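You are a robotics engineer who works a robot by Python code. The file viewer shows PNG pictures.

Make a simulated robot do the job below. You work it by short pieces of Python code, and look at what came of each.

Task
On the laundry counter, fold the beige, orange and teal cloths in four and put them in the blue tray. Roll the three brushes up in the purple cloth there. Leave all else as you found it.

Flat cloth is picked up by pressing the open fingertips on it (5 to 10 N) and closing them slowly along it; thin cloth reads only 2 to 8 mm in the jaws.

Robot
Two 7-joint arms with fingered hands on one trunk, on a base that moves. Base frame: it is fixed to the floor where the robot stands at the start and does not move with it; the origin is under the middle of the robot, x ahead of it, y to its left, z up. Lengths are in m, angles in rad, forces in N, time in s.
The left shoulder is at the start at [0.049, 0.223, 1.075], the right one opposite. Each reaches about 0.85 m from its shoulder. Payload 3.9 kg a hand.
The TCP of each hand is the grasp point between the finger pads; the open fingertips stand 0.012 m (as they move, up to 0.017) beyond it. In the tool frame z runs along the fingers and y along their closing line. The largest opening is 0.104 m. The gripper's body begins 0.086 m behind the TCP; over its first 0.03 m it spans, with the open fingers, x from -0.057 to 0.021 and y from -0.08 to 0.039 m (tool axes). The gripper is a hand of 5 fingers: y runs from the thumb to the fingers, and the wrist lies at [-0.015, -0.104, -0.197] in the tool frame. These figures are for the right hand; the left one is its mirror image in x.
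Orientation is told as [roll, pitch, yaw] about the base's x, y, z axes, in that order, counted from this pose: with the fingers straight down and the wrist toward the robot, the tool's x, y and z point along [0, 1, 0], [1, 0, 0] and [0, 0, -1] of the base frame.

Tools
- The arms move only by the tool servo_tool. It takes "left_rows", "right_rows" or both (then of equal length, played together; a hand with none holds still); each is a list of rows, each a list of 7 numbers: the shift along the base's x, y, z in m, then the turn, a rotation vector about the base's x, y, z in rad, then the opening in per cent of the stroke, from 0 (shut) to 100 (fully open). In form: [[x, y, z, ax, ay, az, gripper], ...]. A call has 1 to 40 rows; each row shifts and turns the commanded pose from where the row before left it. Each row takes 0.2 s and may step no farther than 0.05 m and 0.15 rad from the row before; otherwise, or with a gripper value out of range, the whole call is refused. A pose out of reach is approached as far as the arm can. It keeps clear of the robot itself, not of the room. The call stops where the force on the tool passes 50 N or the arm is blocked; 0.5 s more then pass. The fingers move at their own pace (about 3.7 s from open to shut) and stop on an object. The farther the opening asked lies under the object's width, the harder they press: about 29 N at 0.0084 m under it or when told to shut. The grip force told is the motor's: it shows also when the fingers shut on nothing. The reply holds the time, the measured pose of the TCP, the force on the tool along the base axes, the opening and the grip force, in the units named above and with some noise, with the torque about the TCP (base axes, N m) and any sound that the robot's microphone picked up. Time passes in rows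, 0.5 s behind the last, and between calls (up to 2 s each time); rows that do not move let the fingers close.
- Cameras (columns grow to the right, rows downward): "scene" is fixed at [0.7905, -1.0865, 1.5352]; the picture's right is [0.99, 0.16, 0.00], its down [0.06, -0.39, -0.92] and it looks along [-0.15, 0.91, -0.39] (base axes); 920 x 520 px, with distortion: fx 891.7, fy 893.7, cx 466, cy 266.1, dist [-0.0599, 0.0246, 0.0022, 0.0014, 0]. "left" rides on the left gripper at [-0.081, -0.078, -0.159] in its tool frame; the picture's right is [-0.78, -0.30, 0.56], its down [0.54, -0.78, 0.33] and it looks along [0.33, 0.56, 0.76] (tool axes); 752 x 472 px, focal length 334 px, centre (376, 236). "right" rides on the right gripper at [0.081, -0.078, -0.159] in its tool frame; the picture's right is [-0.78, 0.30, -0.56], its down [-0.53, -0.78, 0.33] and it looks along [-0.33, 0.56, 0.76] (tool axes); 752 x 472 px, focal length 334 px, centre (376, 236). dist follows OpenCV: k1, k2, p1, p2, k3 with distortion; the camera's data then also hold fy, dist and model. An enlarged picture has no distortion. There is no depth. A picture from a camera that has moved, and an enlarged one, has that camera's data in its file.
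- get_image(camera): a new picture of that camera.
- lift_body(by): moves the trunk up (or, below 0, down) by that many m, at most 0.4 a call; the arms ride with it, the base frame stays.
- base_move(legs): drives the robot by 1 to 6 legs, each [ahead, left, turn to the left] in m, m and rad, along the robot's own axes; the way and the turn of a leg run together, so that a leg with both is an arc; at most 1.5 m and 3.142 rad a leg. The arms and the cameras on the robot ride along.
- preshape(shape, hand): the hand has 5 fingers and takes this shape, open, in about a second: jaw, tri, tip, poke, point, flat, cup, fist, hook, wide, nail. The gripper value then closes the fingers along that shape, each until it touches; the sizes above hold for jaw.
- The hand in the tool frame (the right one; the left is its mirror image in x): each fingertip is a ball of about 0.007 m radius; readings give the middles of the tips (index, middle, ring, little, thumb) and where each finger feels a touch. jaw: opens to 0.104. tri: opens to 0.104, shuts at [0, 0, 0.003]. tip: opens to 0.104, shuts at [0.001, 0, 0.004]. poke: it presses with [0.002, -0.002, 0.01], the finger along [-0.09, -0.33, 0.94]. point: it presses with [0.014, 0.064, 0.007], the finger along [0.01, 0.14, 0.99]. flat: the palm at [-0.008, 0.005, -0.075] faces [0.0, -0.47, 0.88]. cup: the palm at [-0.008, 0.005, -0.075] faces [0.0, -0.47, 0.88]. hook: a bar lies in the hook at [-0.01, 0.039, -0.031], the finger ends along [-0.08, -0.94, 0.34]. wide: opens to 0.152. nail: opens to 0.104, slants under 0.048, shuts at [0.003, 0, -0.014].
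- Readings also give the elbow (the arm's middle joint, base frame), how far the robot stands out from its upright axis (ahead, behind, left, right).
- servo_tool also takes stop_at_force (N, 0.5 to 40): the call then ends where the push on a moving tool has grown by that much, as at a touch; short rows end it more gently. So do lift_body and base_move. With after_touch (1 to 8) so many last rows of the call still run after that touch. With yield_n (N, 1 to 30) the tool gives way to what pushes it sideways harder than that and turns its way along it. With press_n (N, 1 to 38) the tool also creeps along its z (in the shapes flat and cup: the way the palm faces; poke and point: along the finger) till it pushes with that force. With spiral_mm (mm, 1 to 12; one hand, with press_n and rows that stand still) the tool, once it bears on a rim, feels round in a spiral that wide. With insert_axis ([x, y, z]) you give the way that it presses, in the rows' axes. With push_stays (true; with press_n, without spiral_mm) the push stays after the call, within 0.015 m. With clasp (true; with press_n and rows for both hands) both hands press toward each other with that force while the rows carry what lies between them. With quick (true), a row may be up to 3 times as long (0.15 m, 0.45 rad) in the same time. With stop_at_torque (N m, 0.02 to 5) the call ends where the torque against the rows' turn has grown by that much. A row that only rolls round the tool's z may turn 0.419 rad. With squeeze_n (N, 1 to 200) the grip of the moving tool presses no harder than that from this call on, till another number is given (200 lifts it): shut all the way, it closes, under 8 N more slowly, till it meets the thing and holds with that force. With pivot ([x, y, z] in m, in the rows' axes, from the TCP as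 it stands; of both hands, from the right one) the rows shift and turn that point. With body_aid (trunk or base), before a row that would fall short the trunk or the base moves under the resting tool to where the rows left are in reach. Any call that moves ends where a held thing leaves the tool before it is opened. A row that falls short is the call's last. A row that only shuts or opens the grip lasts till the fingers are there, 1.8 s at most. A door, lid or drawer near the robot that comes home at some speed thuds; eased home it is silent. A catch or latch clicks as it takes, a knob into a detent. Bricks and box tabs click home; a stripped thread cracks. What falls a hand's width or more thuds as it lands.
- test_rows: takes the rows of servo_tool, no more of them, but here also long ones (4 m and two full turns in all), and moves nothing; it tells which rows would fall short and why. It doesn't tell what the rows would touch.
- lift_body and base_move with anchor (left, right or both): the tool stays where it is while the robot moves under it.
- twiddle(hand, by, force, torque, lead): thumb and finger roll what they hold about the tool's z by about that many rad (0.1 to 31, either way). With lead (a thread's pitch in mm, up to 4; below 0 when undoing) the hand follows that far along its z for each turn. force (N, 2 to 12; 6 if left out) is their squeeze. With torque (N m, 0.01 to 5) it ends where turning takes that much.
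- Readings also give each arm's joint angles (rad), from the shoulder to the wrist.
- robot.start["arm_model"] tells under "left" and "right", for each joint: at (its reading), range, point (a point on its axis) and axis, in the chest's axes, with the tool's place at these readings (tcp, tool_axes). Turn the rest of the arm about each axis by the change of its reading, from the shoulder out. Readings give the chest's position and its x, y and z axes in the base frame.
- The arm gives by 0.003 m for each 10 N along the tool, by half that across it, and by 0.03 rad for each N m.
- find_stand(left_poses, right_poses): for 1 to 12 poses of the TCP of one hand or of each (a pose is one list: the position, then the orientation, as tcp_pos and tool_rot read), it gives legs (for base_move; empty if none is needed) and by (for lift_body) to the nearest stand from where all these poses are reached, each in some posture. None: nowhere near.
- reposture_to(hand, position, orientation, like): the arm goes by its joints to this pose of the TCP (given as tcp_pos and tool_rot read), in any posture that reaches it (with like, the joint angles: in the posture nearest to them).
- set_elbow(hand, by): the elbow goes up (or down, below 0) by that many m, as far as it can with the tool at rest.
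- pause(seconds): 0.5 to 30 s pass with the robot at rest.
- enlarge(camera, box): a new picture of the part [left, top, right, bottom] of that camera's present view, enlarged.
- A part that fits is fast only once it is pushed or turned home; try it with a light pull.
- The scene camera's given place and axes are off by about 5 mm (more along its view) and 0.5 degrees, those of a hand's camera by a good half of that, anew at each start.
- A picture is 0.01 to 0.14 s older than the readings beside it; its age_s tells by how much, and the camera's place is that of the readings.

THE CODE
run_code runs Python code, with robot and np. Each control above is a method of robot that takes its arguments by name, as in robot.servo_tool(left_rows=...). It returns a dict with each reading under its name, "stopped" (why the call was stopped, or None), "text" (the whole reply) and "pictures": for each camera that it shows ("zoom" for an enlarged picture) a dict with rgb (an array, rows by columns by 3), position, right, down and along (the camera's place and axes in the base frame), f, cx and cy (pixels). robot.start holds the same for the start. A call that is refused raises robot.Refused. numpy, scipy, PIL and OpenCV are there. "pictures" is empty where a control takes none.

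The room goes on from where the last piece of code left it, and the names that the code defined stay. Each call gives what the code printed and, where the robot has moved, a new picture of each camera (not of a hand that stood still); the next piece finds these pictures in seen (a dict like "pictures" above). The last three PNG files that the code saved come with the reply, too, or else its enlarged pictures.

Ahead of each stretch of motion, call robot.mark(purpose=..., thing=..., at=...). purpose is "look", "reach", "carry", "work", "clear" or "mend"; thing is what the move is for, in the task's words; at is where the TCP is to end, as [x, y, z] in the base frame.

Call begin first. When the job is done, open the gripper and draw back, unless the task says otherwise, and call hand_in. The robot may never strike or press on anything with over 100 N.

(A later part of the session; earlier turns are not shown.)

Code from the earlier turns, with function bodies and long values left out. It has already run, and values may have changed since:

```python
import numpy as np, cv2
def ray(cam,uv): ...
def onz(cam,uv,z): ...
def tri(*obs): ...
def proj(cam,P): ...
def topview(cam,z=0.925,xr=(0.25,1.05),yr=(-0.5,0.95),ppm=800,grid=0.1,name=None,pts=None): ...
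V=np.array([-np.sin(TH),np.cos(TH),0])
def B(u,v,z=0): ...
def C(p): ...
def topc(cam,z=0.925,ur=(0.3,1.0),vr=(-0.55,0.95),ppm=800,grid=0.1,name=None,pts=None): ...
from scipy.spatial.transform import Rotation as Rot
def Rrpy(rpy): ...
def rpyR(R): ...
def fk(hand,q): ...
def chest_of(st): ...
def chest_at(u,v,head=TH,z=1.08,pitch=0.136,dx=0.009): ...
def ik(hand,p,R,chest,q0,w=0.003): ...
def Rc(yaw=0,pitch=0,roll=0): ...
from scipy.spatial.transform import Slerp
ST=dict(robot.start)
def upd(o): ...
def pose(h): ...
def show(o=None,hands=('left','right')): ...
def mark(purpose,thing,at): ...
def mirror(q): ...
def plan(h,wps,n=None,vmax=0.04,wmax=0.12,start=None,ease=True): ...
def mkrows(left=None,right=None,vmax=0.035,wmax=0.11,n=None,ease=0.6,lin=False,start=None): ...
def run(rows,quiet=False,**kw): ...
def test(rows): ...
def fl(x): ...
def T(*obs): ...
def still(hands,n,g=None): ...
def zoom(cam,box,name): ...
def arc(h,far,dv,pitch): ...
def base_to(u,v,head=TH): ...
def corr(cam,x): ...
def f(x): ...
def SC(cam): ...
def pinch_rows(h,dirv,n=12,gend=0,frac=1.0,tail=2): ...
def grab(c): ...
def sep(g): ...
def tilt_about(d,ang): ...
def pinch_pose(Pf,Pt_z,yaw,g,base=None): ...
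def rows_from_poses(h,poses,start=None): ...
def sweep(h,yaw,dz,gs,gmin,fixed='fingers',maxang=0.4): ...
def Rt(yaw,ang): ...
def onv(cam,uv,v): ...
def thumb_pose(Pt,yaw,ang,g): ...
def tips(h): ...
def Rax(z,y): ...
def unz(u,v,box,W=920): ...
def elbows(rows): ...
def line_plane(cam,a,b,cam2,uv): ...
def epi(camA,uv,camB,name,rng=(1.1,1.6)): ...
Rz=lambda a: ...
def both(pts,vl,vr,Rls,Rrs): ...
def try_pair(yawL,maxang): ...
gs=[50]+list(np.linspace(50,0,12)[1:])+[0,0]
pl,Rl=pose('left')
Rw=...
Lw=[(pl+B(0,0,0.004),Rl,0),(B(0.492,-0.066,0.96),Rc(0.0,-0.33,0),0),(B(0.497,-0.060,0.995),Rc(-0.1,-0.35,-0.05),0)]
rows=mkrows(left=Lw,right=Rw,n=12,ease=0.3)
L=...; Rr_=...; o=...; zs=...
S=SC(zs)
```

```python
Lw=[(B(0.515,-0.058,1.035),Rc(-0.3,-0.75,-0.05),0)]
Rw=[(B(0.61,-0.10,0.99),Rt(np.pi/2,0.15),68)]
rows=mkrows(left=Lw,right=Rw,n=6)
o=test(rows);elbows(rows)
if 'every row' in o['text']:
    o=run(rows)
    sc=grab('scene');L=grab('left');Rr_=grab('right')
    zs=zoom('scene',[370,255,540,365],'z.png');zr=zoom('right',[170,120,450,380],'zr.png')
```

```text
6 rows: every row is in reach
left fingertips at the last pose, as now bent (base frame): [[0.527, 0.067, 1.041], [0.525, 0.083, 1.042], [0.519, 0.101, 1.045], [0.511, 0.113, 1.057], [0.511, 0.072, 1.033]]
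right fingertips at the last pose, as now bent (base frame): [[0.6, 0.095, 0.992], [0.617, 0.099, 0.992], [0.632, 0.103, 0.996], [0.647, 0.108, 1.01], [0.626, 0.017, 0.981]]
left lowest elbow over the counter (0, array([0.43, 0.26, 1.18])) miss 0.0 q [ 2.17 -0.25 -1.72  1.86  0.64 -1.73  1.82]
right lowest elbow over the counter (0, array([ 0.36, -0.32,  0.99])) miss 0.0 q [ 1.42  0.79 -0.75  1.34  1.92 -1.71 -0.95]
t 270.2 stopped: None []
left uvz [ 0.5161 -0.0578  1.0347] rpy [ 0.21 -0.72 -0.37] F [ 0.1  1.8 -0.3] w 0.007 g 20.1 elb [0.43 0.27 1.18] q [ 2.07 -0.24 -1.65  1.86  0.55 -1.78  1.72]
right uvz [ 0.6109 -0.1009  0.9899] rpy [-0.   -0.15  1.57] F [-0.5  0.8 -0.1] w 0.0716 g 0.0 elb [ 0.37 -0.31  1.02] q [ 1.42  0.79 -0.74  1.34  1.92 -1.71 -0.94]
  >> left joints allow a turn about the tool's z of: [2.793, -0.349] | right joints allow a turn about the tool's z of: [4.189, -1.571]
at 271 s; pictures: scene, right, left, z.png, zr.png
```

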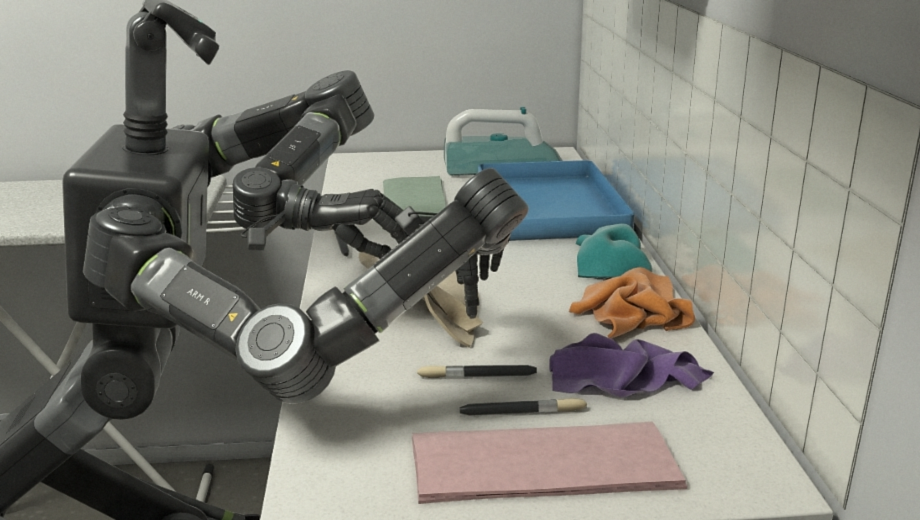

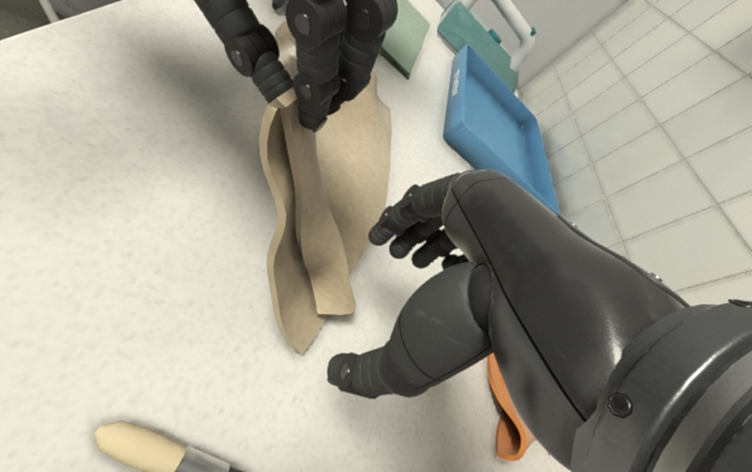

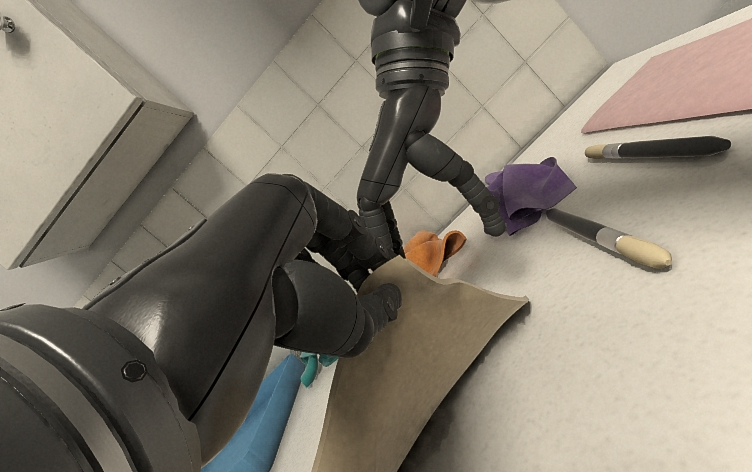

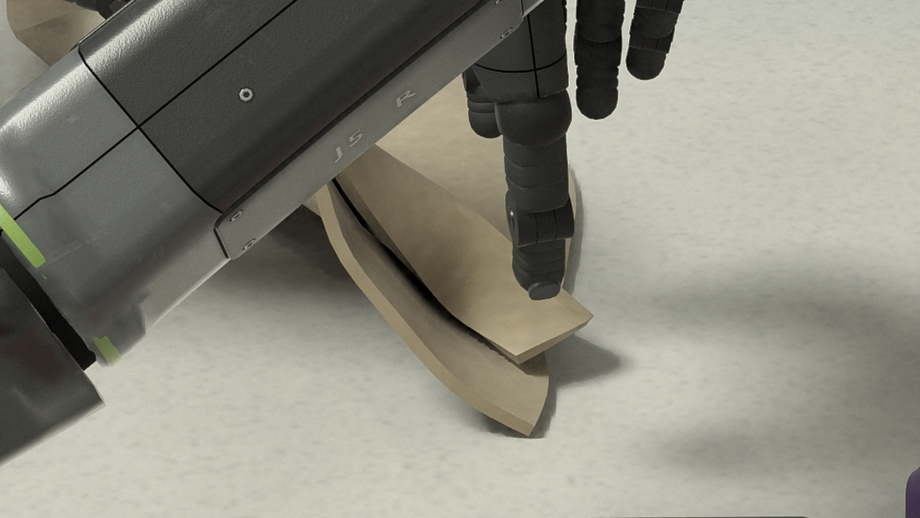

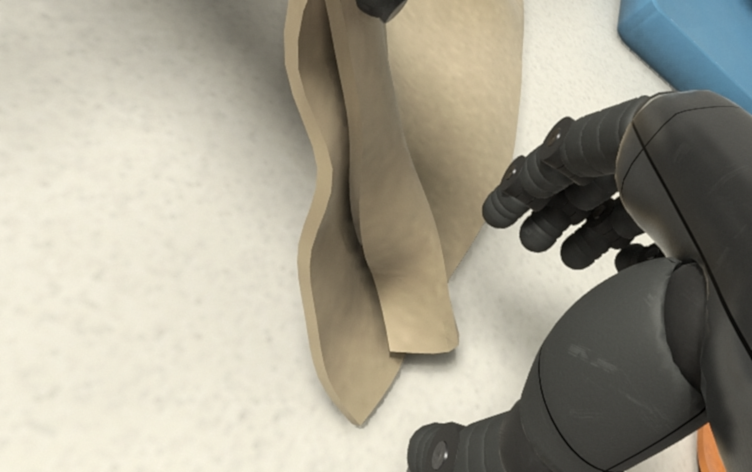

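```python
S=SC(zs)
print('bottom corner',T((S,(533,430)),(zr,(360,425)),(L,(529,301))))
print('flap foot',T((S,(520,358)),(zr,(391,351))))
print('apex',T((S,(592,317)),(zr,(458,347))))
def curve_match(camA,ptsA,camB,polyB,lo=0.9,hi=1.6):
    polyB=np.array(polyB,float);t=np.linspace(0,1,30)[:,None]
    dense=np.vstack([a+(b-a)*t for a,b in zip(polyB[:-1],polyB[1:])]);out=[]
    for a in ptsA:
        o_,d_=ray(camA,a);s=np.linspace(lo,hi,1400);P=o_+s[:,None]*d_;uv=proj(camB,P)
        D=np.linalg.norm(uv[:,None]-dense[None],axis=2).min(1);i=D.argmin();out.append(np.r_[C(P[i]),D[i]])
    return np.round(out,3)
print('bottom edge\n',curve_match(S,[(480,400),(430,358),(375,293),(335,235)],zr,[(360,425),(325,380),(312,320),(304,258),(322,175),(296,95),(292,40)]))
print('top edge\n',curve_match(S,[(470,330),(430,290),(380,230)],zr,[(391,351),(378,285),(360,235),(350,150),(342,70),(328,0)]))
```

```text
bottom corner (array([ 0.609 , -0.1175,  0.9139]), [0.0013, 0.0016, 0.0019])
flap foot (array([ 0.6075, -0.0907,  0.926 ]), [0.0001, 0.0001])
apex (array([ 0.6317, -0.0785,  0.9329]), [0.0005, 0.0005])
bottom edge
 [[ 0.593 -0.115  0.925  0.493]
 [ 0.578 -0.109  0.937  0.323]
 [ 0.562 -0.102  0.957  0.197]
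 [ 0.551 -0.09   0.971  0.262]]
top edge
 [[ 0.594 -0.07   0.926  0.301]
 [ 0.581 -0.07   0.94   0.078]
 [ 0.566 -0.074  0.964  0.449]]
at 271 s; pictures: none, as the robot has not moved
```

```python
Lw=[(B(0.54,-0.045,1.115),Rc(-0.3,-0.8,-0.05),0)]
Rw=[(B(0.615,-0.145,1.03),Rt(1.25,0.3),75)]
rows=mkrows(left=Lw,right=Rw,n=7)
o=test(rows);elbows(rows)
if 'every row' in o['text']:
    o=run(rows)
    sc=grab('scene');L=grab('left');Rr_=grab('right')
    zs=zoom('scene',[370,215,570,355],'z.png')
```

```text
7 rows: every row is in reach
left fingertips at the last pose, as now bent (base frame): [[0.548, 0.087, 1.122], [0.545, 0.104, 1.124], [0.537, 0.119, 1.125], [0.528, 0.131, 1.136], [0.533, 0.09, 1.114]]
right fingertips at the last pose, as now bent (base frame): [[0.628, 0.057, 1.039], [0.645, 0.056, 1.039], [0.662, 0.055, 1.043], [0.676, 0.05, 1.055], [0.63, -0.024, 1.015]]
left lowest elbow over the counter (0, array([0.43, 0.27, 1.19])) miss 0.0 q [ 2.18 -0.15 -1.55  1.81  0.6  -1.71  1.58]
right lowest elbow over the counter (0, array([ 0.37, -0.31,  1.02])) miss 0.0 q [ 1.37  0.96 -0.63  1.42  1.96 -1.53 -0.76]
t 272.4 stopped: None []
left uvz [ 0.5391 -0.0454  1.1159] rpy [ 0.23 -0.77 -0.37] F [-0.3  1.1 -0.5] w 0.007 g 20.2 elb [0.42 0.29 1.22] q [ 2.18 -0.15 -1.54  1.81  0.61 -1.71  1.58]
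right uvz [ 0.6143 -0.1446  1.03  ] rpy [ 0.01 -0.3   1.26] F [-0.3  0.6  0. ] w 0.0796 g 0.1 elb [ 0.33 -0.34  1.02] q [ 1.37  0.95 -0.62  1.41  1.96 -1.54 -0.76]
  >> left joints allow a turn about the tool's z of: [2.618, -0.524] | right joints allow a turn about the tool's z of: [4.014, -1.047]
at 274 s; pictures: scene, right, left, z.png
```

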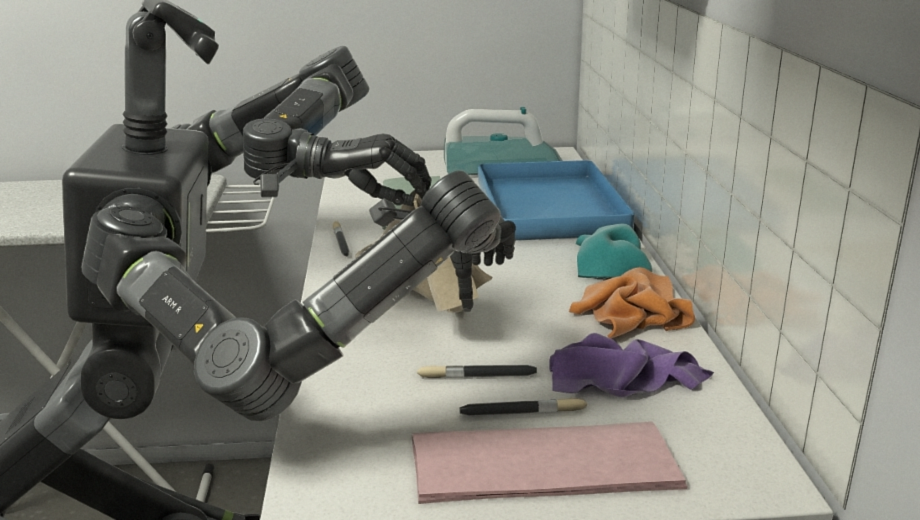

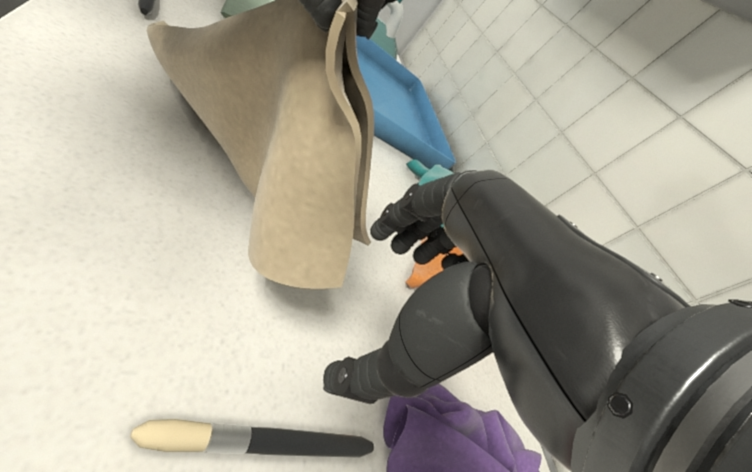

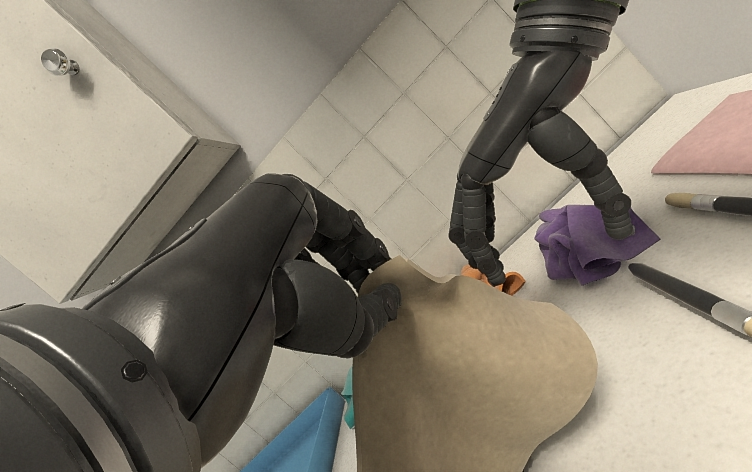

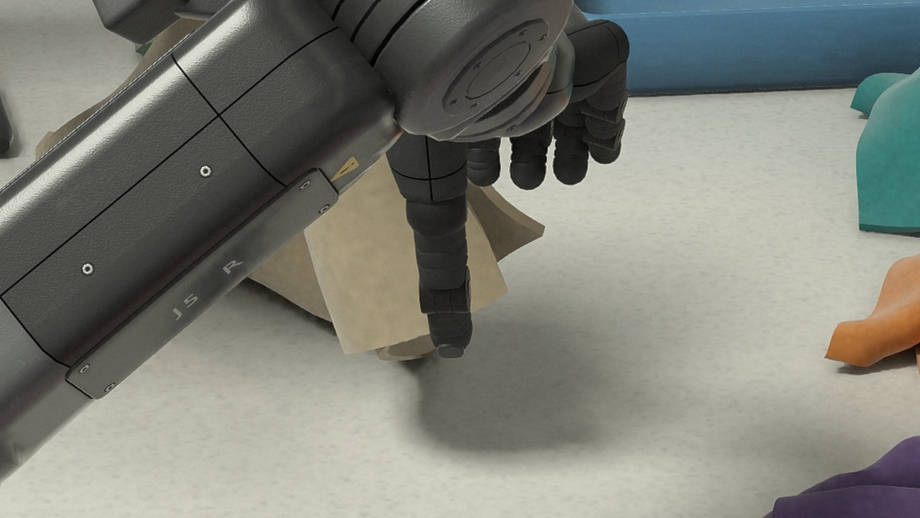

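```python
S=SC(zs)
zr=zoom('right',[220,0,460,310],'zr.png')
print('bottom corner',T((S,(508,291)),(Rr_,(345,287))))
print('top corner',T((S,(545,231)),(Rr_,(369,242))))
print('bottom hem near',T((S,(345,353)),(Rr_,(272,283))))
print('bottom edge\n',curve_match(S,[(495,258),(480,222),(470,200)],Rr_,[(345,287),(352,238),(355,180),(357,130),(334,70),(336,30)]))
print('top edge\n',curve_match(S,[(520,213),(495,192)],Rr_,[(369,242),(364,205),(369,150),(370,110),(352,60)]))
print(tips('right'),tips('left'))
```

```text
bottom corner (array([ 0.6251, -0.1143,  0.9948]), [0.0019, 0.0019])
top corner (array([ 0.6463, -0.0707,  1.0006]), [0.0001, 0.0001])
bottom hem near (array([ 0.5691, -0.1198,  0.9797]), [0.0063, 0.0063])
bottom edge
 [[ 0.624 -0.095  1.001  0.184]
 [ 0.619 -0.088  1.013  0.445]
 [ 0.616 -0.081  1.02   0.355]]
top edge
 [[ 0.635 -0.08   1.013  0.166]
 [ 0.625 -0.085  1.024  0.233]]
[[ 0.6224 -0.0997  1.0394]
 [ 0.6397 -0.1054  1.0393]
 [ 0.6545 -0.1111  1.0429]
 [ 0.6654 -0.1215  1.0546]
 [ 0.6006 -0.1859  1.0131]] [[ 0.5519 -0.055   1.1217]
 [ 0.5532 -0.0379  1.1238]
 [ 0.5495 -0.0201  1.1247]
 [ 0.5448 -0.0063  1.1369]
 [ 0.5383 -0.0469  1.1145]]
at 277 s; pictures: zr.png
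```

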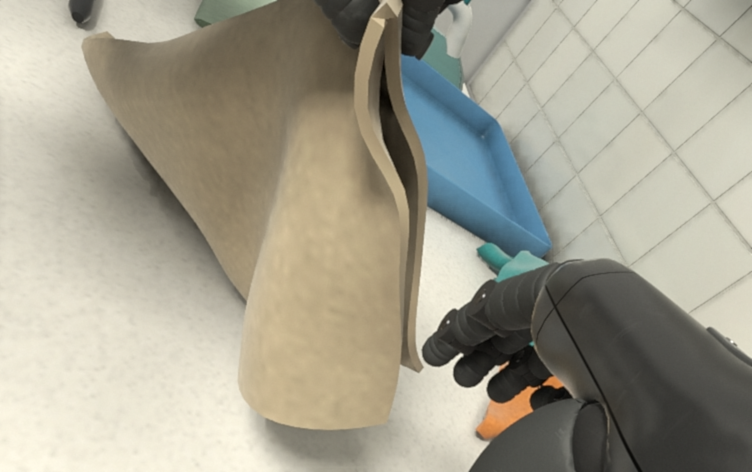

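```python
Rg=Rot.from_rotvec(0.22*V).as_matrix()@Rt(1.5,0.12)
Rw=[(B(0.645,-0.12,1.03),Rot.from_rotvec(0.1*V).as_matrix()@Rt(1.4,0.2),75),(B(0.64,-0.092,1.022),Rg,72),(B(0.60,-0.092,1.008),Rg,65)]
rows=mkrows(right=Rw,vmax=0.018)
o=test(rows);elbows(rows)
if 'every row' in o['text']:
    mark('reach','beige cloth',B(0.60,-0.092,1.008))
    o=run(rows);print(tips('right'))
    sc=grab('scene');L=grab('left');Rr_=grab('right')
    zs=zoom('scene',[400,215,560,335],'z.png')
```

```text
8 rows: every row is in reach
right fingertips at the last pose, as now bent (base frame): [[0.59, 0.107, 1.01], [0.607, 0.11, 1.007], [0.624, 0.113, 1.007], [0.641, 0.112, 1.016], [0.611, 0.017, 1.001]]
right lowest elbow over the counter (0, array([ 0.35, -0.33,  1.03])) miss 0.0 q [ 1.51  0.71 -0.78  1.22  1.95 -1.83 -0.75]
t 278.8 stopped: None []
right uvz [ 0.6004 -0.0918  1.0087] rpy [ 0.22 -0.1   1.47] F [-0.1  0.4 -0.2] w 0.071 g 0.1 elb [ 0.39 -0.29  1.04] q [ 1.51  0.72 -0.79  1.23  1.95 -1.82 -0.74]
  >> right joints allow a turn about the tool's z of: [1.92, -0.524]
[[ 0.5978 -0.0504  1.0096]
 [ 0.614  -0.051   1.0068]
 [ 0.632  -0.0533  1.0065]
 [ 0.6468 -0.0577  1.0164]
 [ 0.5952 -0.1329  1.001 ]]
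at 280 s; pictures: scene, right, z.png
```

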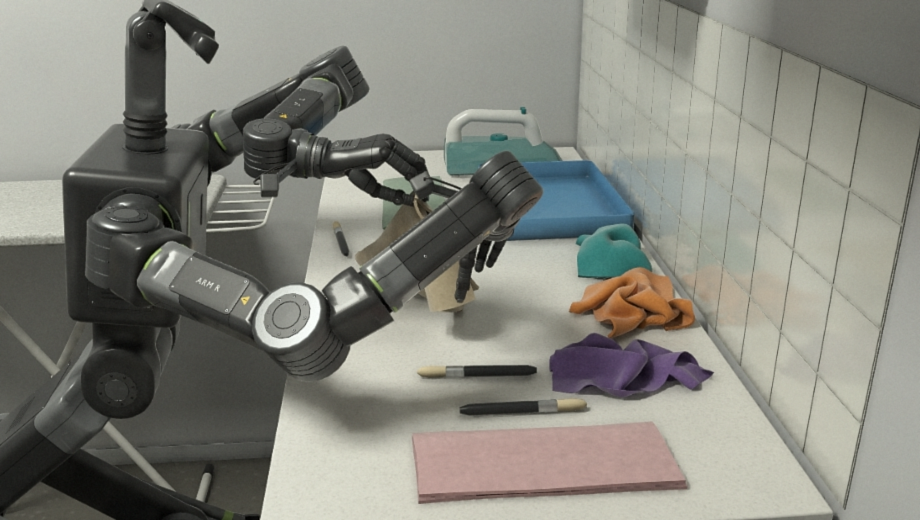

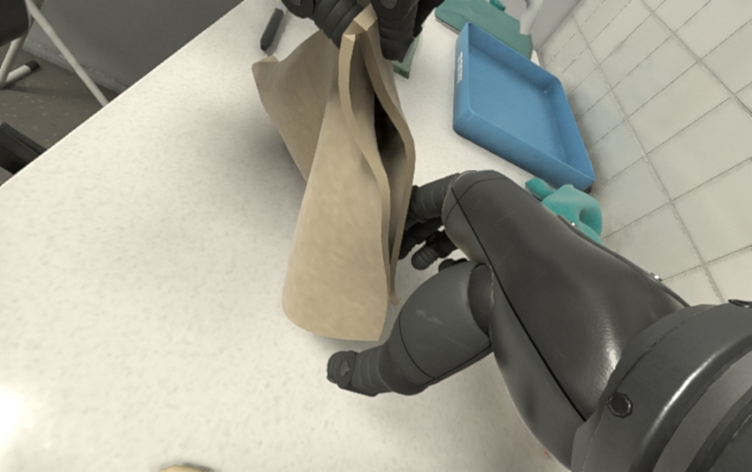

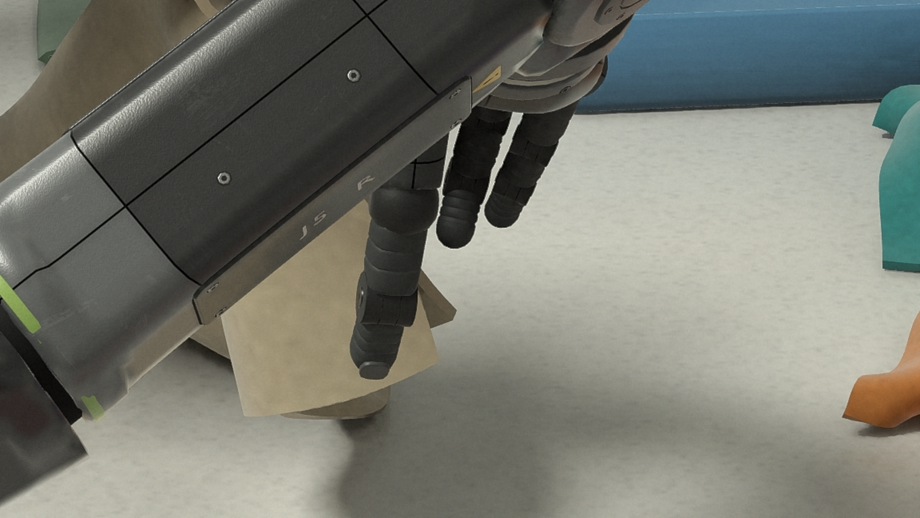

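```python
S=SC(zs)
b=T((S,(438,360)),(Rr_,(381,338)));t=T((S,(456,320)),(Rr_,(397,303)));print(b,t)
p,R=pose('right')
tgt=B(0.597,float((b[0][1]+t[0][1])/2)+0.003,1.006)
rows=mkrows(right=[(tgt,R,0)],n=11,ease=0);rows['right_rows']+=[[0,0,0,0,0,0,0]]*2
mark('work','beige cloth',tgt)
o=run(rows,squeeze_n=20)
sc=grab('scene');zs=zoom('scene',[400,215,560,335],'z.png');zr=zoom('right',[260,180,480,380],'zr.png')
```

```text
(array([ 0.6181, -0.1024,  0.9845]), [0.0018, 0.0018]) (array([ 0.6262, -0.0756,  0.9856]), [0.0007, 0.0007])
t 284.4 stopped: None []
right uvz [ 0.5972 -0.0865  1.0066] rpy [ 0.22 -0.1   1.47] F [-0.5  1.   0.7] w 0.0104 g 19.8 elb [ 0.39 -0.29  1.04] q [ 1.5   0.72 -0.79  1.26  1.96 -1.81 -0.73]
  >> left_mean force: [-0.33, 0.86, -0.36] | right_mean force: [-0.77, 0.75, 0.61] | right joints allow a turn about the tool's z of: [1.745, -0.524]
at 285 s; pictures: scene, right, z.png, zr.png
```

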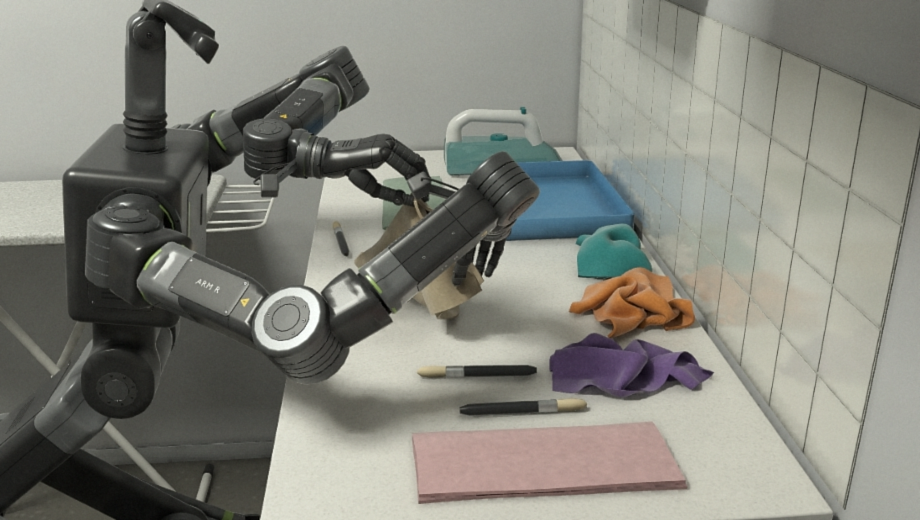

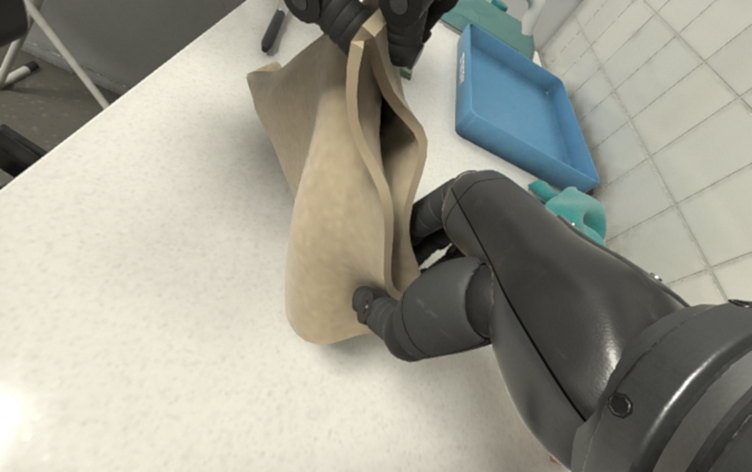

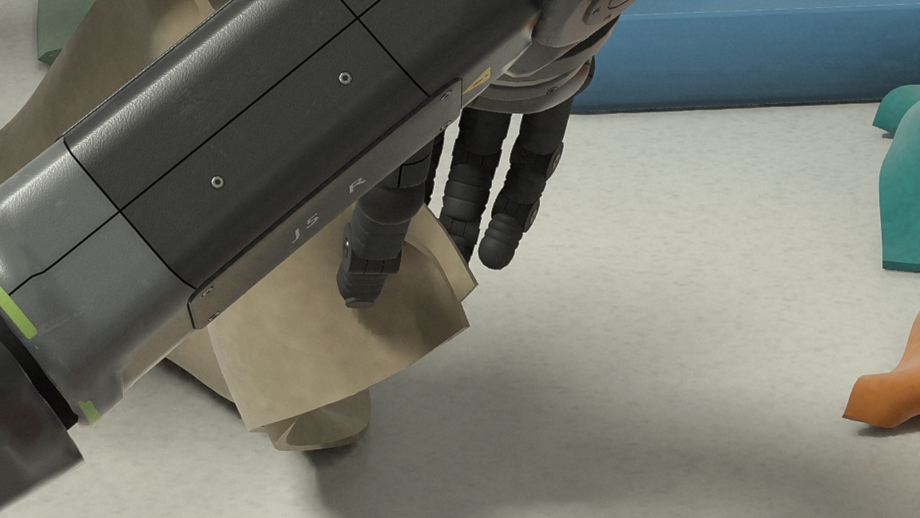

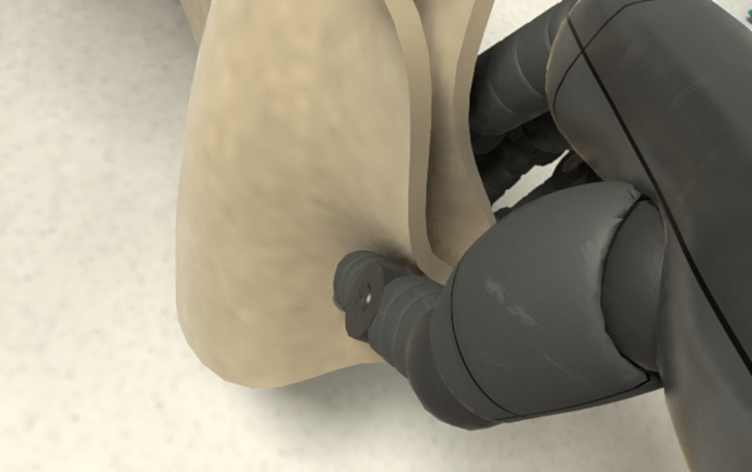

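```python
mark('carry','beige cloth',B(0.60,-0.0865,1.087))
o=upd(robot.lift_body(by=0.08));show(o)
for k in ('trunk travel left (down, up)','chest position','chest axes','robot x, y, heading'): print(k,ST[k])
print(C(ST['chest position']))
def pair_path(ends,n=None,sepmax=None,g=(0,0)):
    "ends: list of (mid, left-to-right vector, Rleft, Rright); the grips keep their distance along the way"
    pl,Rl=pose('left');pr,Rr=pose('right');prev=((pl+pr)/2,pr-pl,Rl,Rr);Lw=[];Rw=[]
    for e in ends:
        k=max(1,int(np.ceil(np.arccos(np.clip(prev[1]@e[1]/np.linalg.norm(prev[1])/np.linalg.norm(e[1]),-1,1))/0.3)))
        sl=Slerp([0,1],Rot.from_matrix([prev[2],e[2]]));sr=Slerp([0,1],Rot.from_matrix([prev[3],e[3]]))
        for s in np.linspace(0,1,k+1)[1:]:
            m=prev[0]+(e[0]-prev[0])*s;d=prev[1]+(e[1]-prev[1])*s
            d=d/np.linalg.norm(d)*(np.linalg.norm(prev[1])*(1-s)+np.linalg.norm(e[1])*s)
            Lw.append((m-d/2,sl(s).as_matrix(),g[0]));Rw.append((m+d/2,sr(s).as_matrix(),g[1]))
        prev=e
    return Lw,Rw
RLh=Rot.from_rotvec(-0.35*V).as_matrix()@Rc(-0.35,0,-0.7);RRh=Rc(0.05,-0.45,-0.15)
Lw,Rw=pair_path([(B(0.58,0.13,1.32),B(0,-0.127,0),RLh,RRh)])
rows=mkrows(left=Lw,right=Rw,vmax=0.028)
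o=test(rows);elbows(rows)
```

```text
t 286.2 stopped: None []
left uvz [ 0.5411 -0.046   1.1938] rpy [ 0.22 -0.78 -0.37] F [ 0.4  0.9 -1.1] w 0.007 g 20.1 elb [0.42 0.26 1.13] q [ 1.5  -0.24 -1.17  1.76 -0.   -1.82  0.98]
right uvz [ 0.598  -0.087   1.0847] rpy [ 0.21 -0.1   1.47] F [-0.9  1.   1.1] w 0.0068 g 19.8 elb [ 0.39 -0.24  1.09] q [ 1.33  0.52 -0.46  1.12  1.64 -2.01 -0.77]
trunk travel left (down, up) [-0.277, 0.114]
chest position [0.0342, 0.148, 1.1616]
chest axes [[0.9649, 0.2574, -0.0514], [-0.2576, 0.9662, 0.0021], [0.0502, 0.0112, 0.9987]]
robot x, y, heading [0.0467, 0.1529, 0.261]
[0.07042641 0.13458737 1.1616    ]
16 rows: every row is in reach
left fingertips at the last pose, as now bent (base frame): [[0.524, 0.326, 1.328], [0.527, 0.341, 1.32], [0.526, 0.357, 1.313], [0.526, 0.375, 1.315], [0.509, 0.332, 1.322]]
right fingertips at the last pose, as now bent (base frame): [[0.555, 0.22, 1.322], [0.557, 0.204, 1.325], [0.559, 0.187, 1.329], [0.558, 0.175, 1.343], [0.54, 0.211, 1.319]]
left lowest elbow over the counter (11, array([0.43, 0.41, 1.1 ])) miss 0.0 q [ 1.39  0.21 -0.19  1.82  0.96 -1.65  0.64]
right lowest elbow over the counter (2, array([ 0.39, -0.25,  1.09])) miss 0.0 q [ 1.91  0.3  -0.91  1.72  0.79 -1.98  0.83]
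at 287 s; pictures: scene, right, left
```

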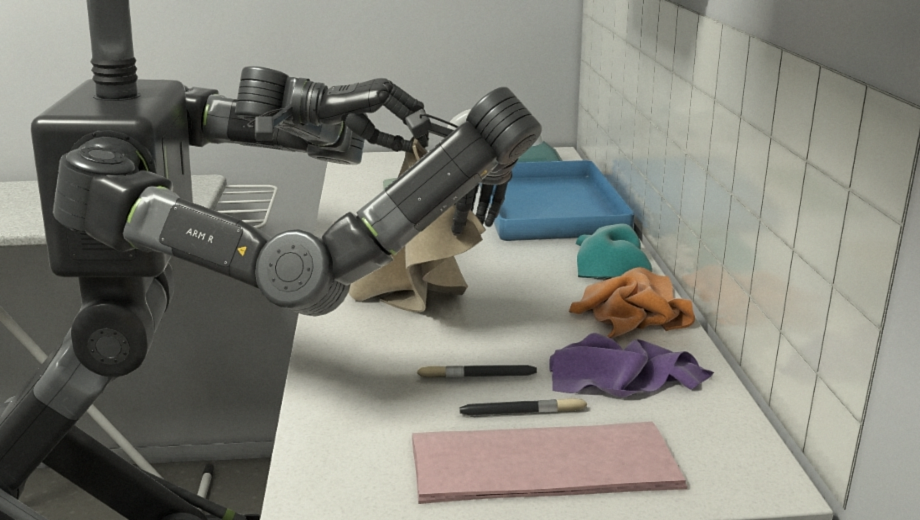

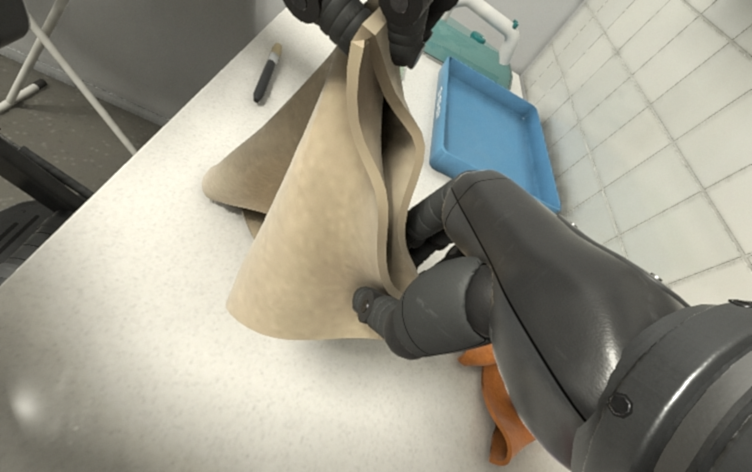

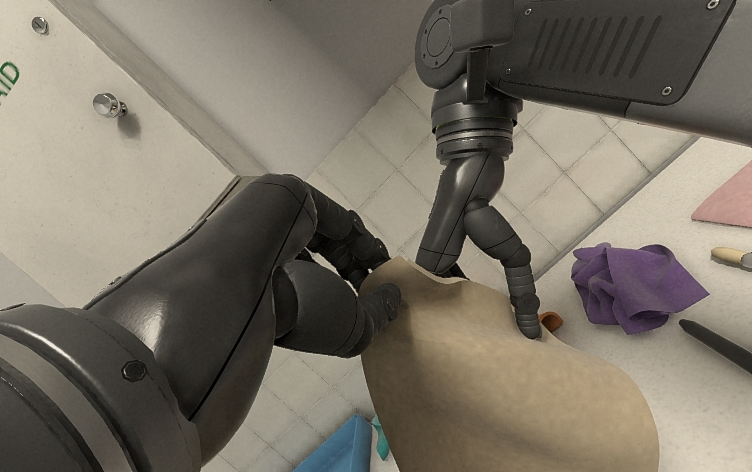

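```python
mark('carry','beige cloth',B(0.58,0.13,1.32))
o=run(rows)
sc=grab('scene');zs=zoom('scene',[300,20,620,320],'z.png')
```

```text
t 291.0 stopped: None []
left uvz [0.5787 0.1967 1.3221] rpy [-0.56 -0.56 -0.31] F [-1.  -1.7  1.2] w 0.0062 g 20.3 elb [0.39 0.52 1.15] q [ 1.53  0.53 -0.54  1.82  1.21 -1.33  0.81]
right uvz [0.5796 0.069  1.3213] rpy [-0.2  -0.44  0.13] F [-0.1  2.2 -1.1] w 0.0068 g 20.3 elb [ 0.38 -0.19  1.3 ] q [ 2.07  0.4  -1.13  1.72  0.98 -1.83  0.95]
  >> left joints allow a turn about the tool's z of: [2.269, -2.793] | right joints allow a turn about the tool's z of: [1.92, -2.269]
at 292 s; pictures: scene, right, left, z.png
```

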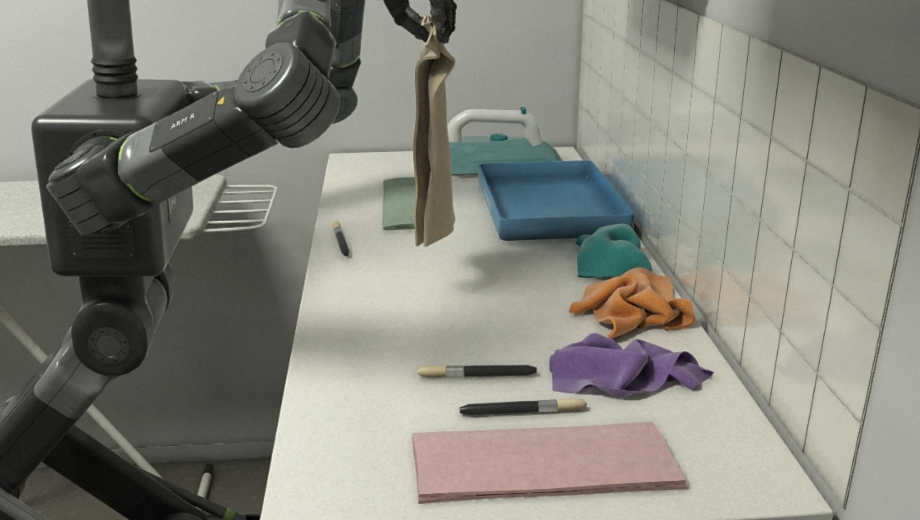

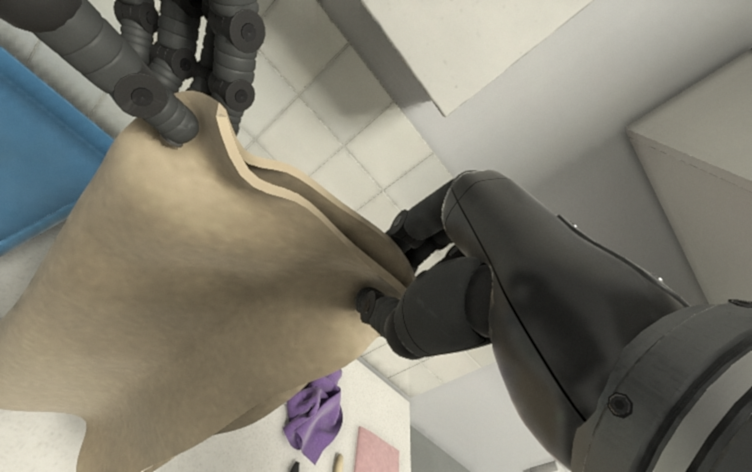

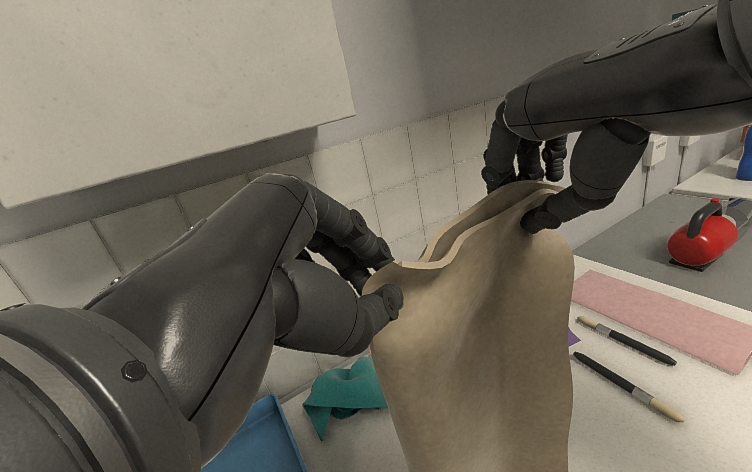

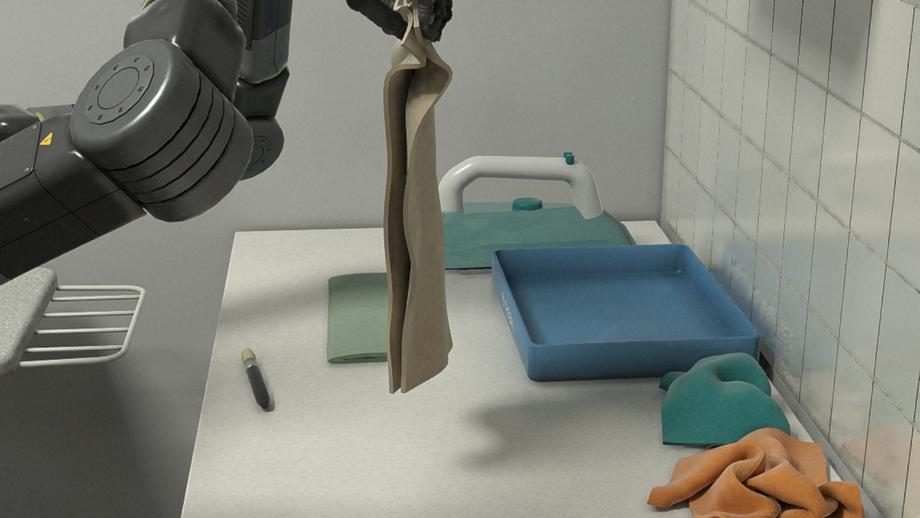

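```python
mark('carry','beige cloth',B(0.76,0.412,1.335))
o=base_to(0.084,0.25);show(o)
RLh=Rot.from_rotvec(-0.45*V).as_matrix()@Rc(-0.35,0,-0.8);RRh=Rc(0.05,-0.6,-0.3)
pl,_=pose('left');pr,_=pose('right')
Lw,Rw=pair_path([((pl+pr)/2+B(0.06,0.11,0.012),B(0,-0.126,0),RLh,RRh),(B(0.76,0.412,1.335),B(0,-0.126,0),RLh,RRh)])
rows=mkrows(left=Lw,right=Rw,vmax=0.022)
o=test(rows);elbows(rows)
```

```text
t 294.5 stopped: None []
left uvz [0.5797 0.3096 1.3222] rpy [-0.56 -0.56 -0.32] F [-0.9 -1.4  1.2] w 0.006 g 19.6 elb [0.4  0.63 1.15] q [ 1.53  0.53 -0.54  1.82  1.21 -1.33  0.81]
right uvz [0.58   0.1825 1.3214] rpy [-0.2  -0.44  0.12] F [-0.4  2.1 -1. ] w 0.0068 g 20.0 elb [ 0.38 -0.08  1.3 ] q [ 2.07  0.39 -1.13  1.72  0.98 -1.83  0.95]
14 rows: right hand would fall short: row 14 (row 14: the arm would meet the robot's body; short by 0.004 m and 0.0 rad; no clear posture reaches the last pose from here; it does with the base 0.1 m ahead and 0.0 to the left; with body_aid the robot looks for a place from which the rows are in reach)
left fingertips at the last pose, as now bent (base frame): [[0.627, 0.638, 1.345], [0.633, 0.654, 1.335], [0.632, 0.669, 1.326], [0.634, 0.688, 1.328], [0.614, 0.645, 1.334]]
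right fingertips at the last pose, as now bent (base frame): [[0.659, 0.535, 1.336], [0.662, 0.521, 1.342], [0.662, 0.504, 1.347], [0.659, 0.493, 1.362], [0.646, 0.524, 1.333]]
left lowest elbow over the counter (6, array([0.38, 0.67, 1.12])) miss 0.0 q [ 1.65  0.46 -0.37  0.81  1.5  -1.21 -0.17]
right lowest elbow over the counter (0, array([ 0.39, -0.07,  1.31])) miss 0.0003 q [ 2.13 -0.37 -1.35  0.39  0.78 -1.17  0.55]
at 295 s; pictures: scene, right, left
```

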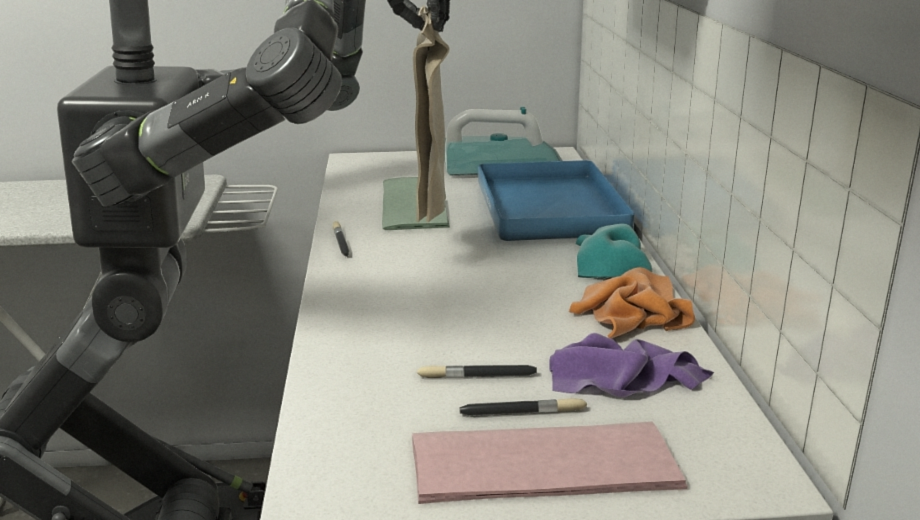

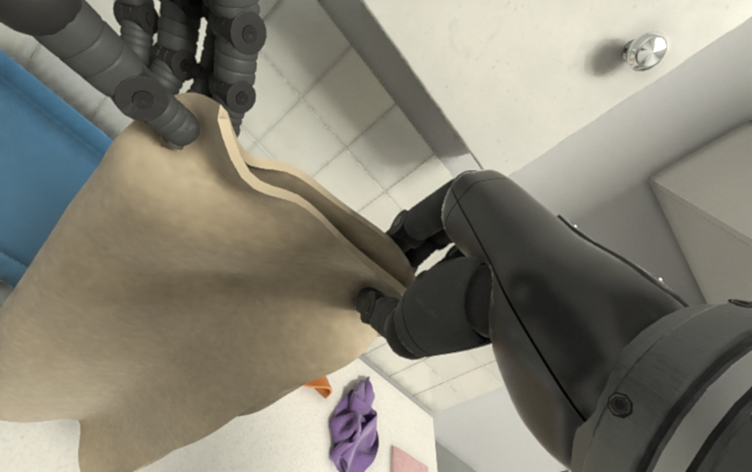

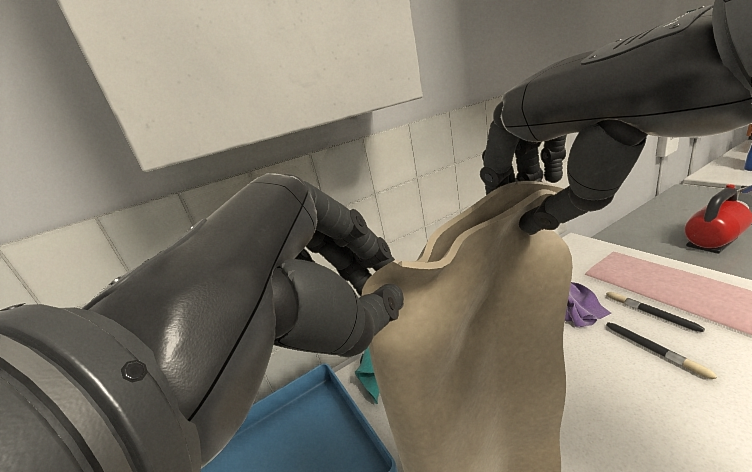

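```python
sc=grab('scene');L=grab('left');Rr_=grab('right');zs=zoom('scene',[380,130,660,288],'z.png');S=SC(zs)
for a in [(140,300),(175,298)]:
    print([np.round(onv(S,a,v_),3) for v_ in (0.14,0.16)])
ch_up=chest_of(ST);ch_lo=chest_at(0.084,0.25)
def best_right(p,ch,q0):
    res=[]
    for yaw in np.arange(0,0.9,0.1):
        for pit in np.arange(-1.3,-0.1,0.15):
            for rol in (-0.45,-0.3,-0.15,0,0.15):
                R=Rz(yaw)@Rc(0,pit,rol)
                w=p+R@np.array([-0.015,-0.104,-0.197]);sh=ch[0]+ch[1]@np.array([0.0397,-0.2229,0])
                d=w-sh;dist=np.linalg.norm(d);lat=(ch[1].T@d)[1]/dist
                if dist>0.612 or lat>0.47: continue
                e=0.68*R[:,2]-0.73*R[:,0]
                res.append((round(float(np.arccos(-e@V)),2),round(yaw,2),round(pit,2),rol,round(dist,3),round(lat,2)))
    res.sort();return res[:3]
for p,ch in [(B(0.76,0.349,1.33),ch_up),(B(0.76,0.349,1.26),ch_lo),(B(0.82,0.349,1.21),ch_lo),(B(0.86,0.349,1.16),ch_lo),(B(0.88,0.349,1.13),ch_lo),(B(0.83,0.349,1.04),ch_lo),(B(0.78,0.349,0.955),ch_lo)]:
    print(np.round(C(p),2),best_right(p,ch,None))
```

```text
[array([0.557, 0.14 , 1.012]), array([0.558, 0.16 , 1.004])]
[array([0.575, 0.14 , 1.012]), array([0.576, 0.16 , 1.004])]
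[0.76 0.35 1.33] [(0.76, np.float64(0.2), np.float64(-0.55), -0.15, np.float64(0.611), np.float64(0.46)), (0.76, np.float64(0.3), np.float64(-0.55), -0.3, np.float64(0.609), np.float64(0.46)), (0.8, np.float64(0.4), np.float64(-0.55), -0.45, np.float64(0.604), np.float64(0.46))]
[0.76 0.35 1.26] [(0.8, np.float64(0.4), np.float64(-0.55), -0.45, np.float64(0.597), np.float64(0.47)), (0.84, np.float64(0.3), np.float64(-0.55), -0.15, np.float64(0.599), np.float64(0.45)), (0.85, np.float64(0.4), np.float64(-0.55), -0.3, np.float64(0.597), np.float64(0.44))]
[0.82 0.35 1.21] [(0.8, np.float64(0.2), np.float64(-0.7), -0.15, np.float64(0.602), np.float64(0.46)), (0.82, np.float64(0.3), np.float64(-0.7), -0.3, np.float64(0.599), np.float64(0.45)), (0.83, np.float64(0.2), np.float64(-0.85), -0.15, np.float64(0.58), np.float64(0.47))]
[0.86 0.35 1.16] [(0.78, np.float64(0.2), np.float64(-0.85), -0.3, np.float64(0.603), np.float64(0.46)), (0.81, np.float64(0.2), np.float64(-1.0), -0.45, np.float64(0.589), np.float64(0.46)), (0.82, np.float64(0.1), np.float64(-1.3), -0.3, np.float64(0.583), np.float64(0.47))]
[0.88 0.35 1.13] [(0.78, np.float64(0.1), np.float64(-1.15), -0.45, np.float64(0.6), np.float64(0.47)), (0.78, np.float64(0.1), np.float64(-1.15), -0.3, np.float64(0.6), np.float64(0.47)), (0.81, np.float64(0.2), np.float64(-1.0), -0.45, np.float64(0.602), np.float64(0.45))]
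[0.83 0.35 1.04] [(0.78, np.float64(0.4), np.float64(-0.4), -0.3, np.float64(0.607), np.float64(0.46)), (0.79, np.float64(0.3), np.float64(-0.4), -0.15, np.float64(0.608), np.float64(0.46)), (0.81, np.float64(0.5), np.float64(-0.4), -0.45, np.float64(0.602), np.float64(0.47))]
[0.78 0.35 0.96] [(0.87, np.float64(0.3), np.float64(-0.25), 0, np.float64(0.575), np.float64(0.46)), (0.87, np.float64(0.6), np.float64(-0.25), -0.3, np.float64(0.572), np.float64(0.46)), (0.88, np.float64(0.5), np.float64(-0.25), -0.15, np.float64(0.575), np.float64(0.45))]
at 297 s; pictures: z.png
```

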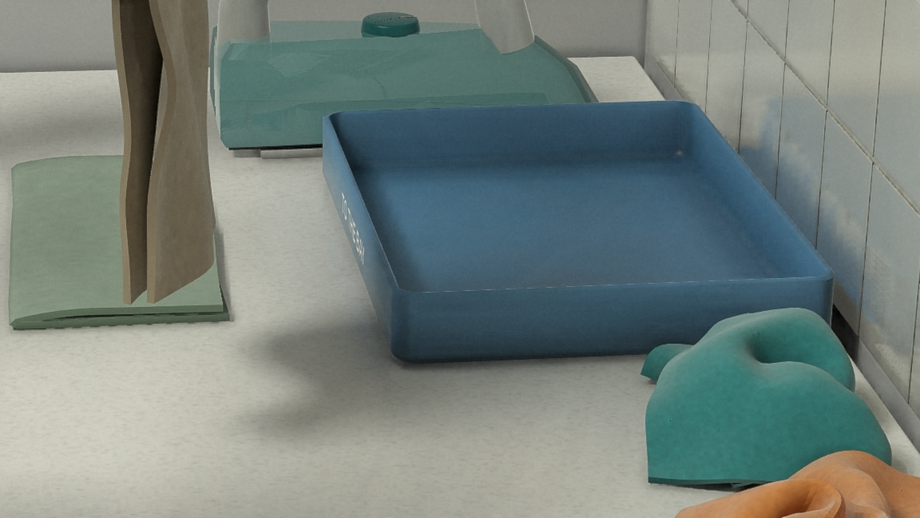

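```python
RLh=Rot.from_rotvec(-0.45*V).as_matrix()@Rc(-0.35,0,-0.8);RRh=Rz(0.3)@Rc(0,-0.62,-0.22)
pl,_=pose('left');pr,_=pose('right')
Lw,Rw=pair_path([((pl+pr)/2+B(0.06,0.11,0.003),B(0,-0.126,0),RLh,RRh),(B(0.76,0.412,1.325),B(0,-0.126,0),RLh,RRh)])
rows=mkrows(left=Lw,right=Rw,vmax=0.02)
o=test(rows);elbows(rows)
if 'every row' in o['text']:
    o=run(rows)
    sc=grab('scene');L=grab('left');Rr_=grab('right');zs=zoom('scene',[440,110,680,270],'z.png')
```

```text
15 rows: every row is in reach
left fingertips at the last pose, as now bent (base frame): [[0.627, 0.638, 1.335], [0.633, 0.654, 1.325], [0.633, 0.669, 1.316], [0.634, 0.688, 1.318], [0.614, 0.645, 1.324]]
right fingertips at the last pose, as now bent (base frame): [[0.657, 0.538, 1.327], [0.663, 0.524, 1.331], [0.668, 0.507, 1.334], [0.668, 0.494, 1.348], [0.647, 0.524, 1.323]]
left lowest elbow over the counter (6, array([0.37, 0.67, 1.12])) miss 0.0 q [ 1.62  0.47 -0.37  0.84  1.5  -1.21 -0.17]
right lowest elbow over the counter (12, array([0.41, 0.06, 1.29])) miss 0.0 q [ 2.   -0.09 -1.22  0.84  0.79 -1.09  0.56]
t 301.3 stopped: None []
left uvz [0.7596 0.4711 1.3249] rpy [-0.63 -0.68 -0.31] F [-1.2 -0.9  0.9] w 0.006 g 20.1 elb [0.4  0.62 1.18] q [ 1.61  0.48 -0.37  0.87  1.5  -1.2  -0.15]
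right uvz [0.7595 0.3455 1.3244] rpy [-0.27 -0.6   0.46] F [ 0.1  1.7 -0.7] w 0.0068 g 19.5 elb [0.4  0.07 1.3 ] q [ 2.04 -0.06 -1.32  0.87  0.87 -1.06  0.61]
  >> left joints allow a turn about the tool's z of: [0.349, -1.571] | right joints allow a turn about the tool's z of: [0.698, -0.698]
at 303 s; pictures: scene, right, left, z.png
```

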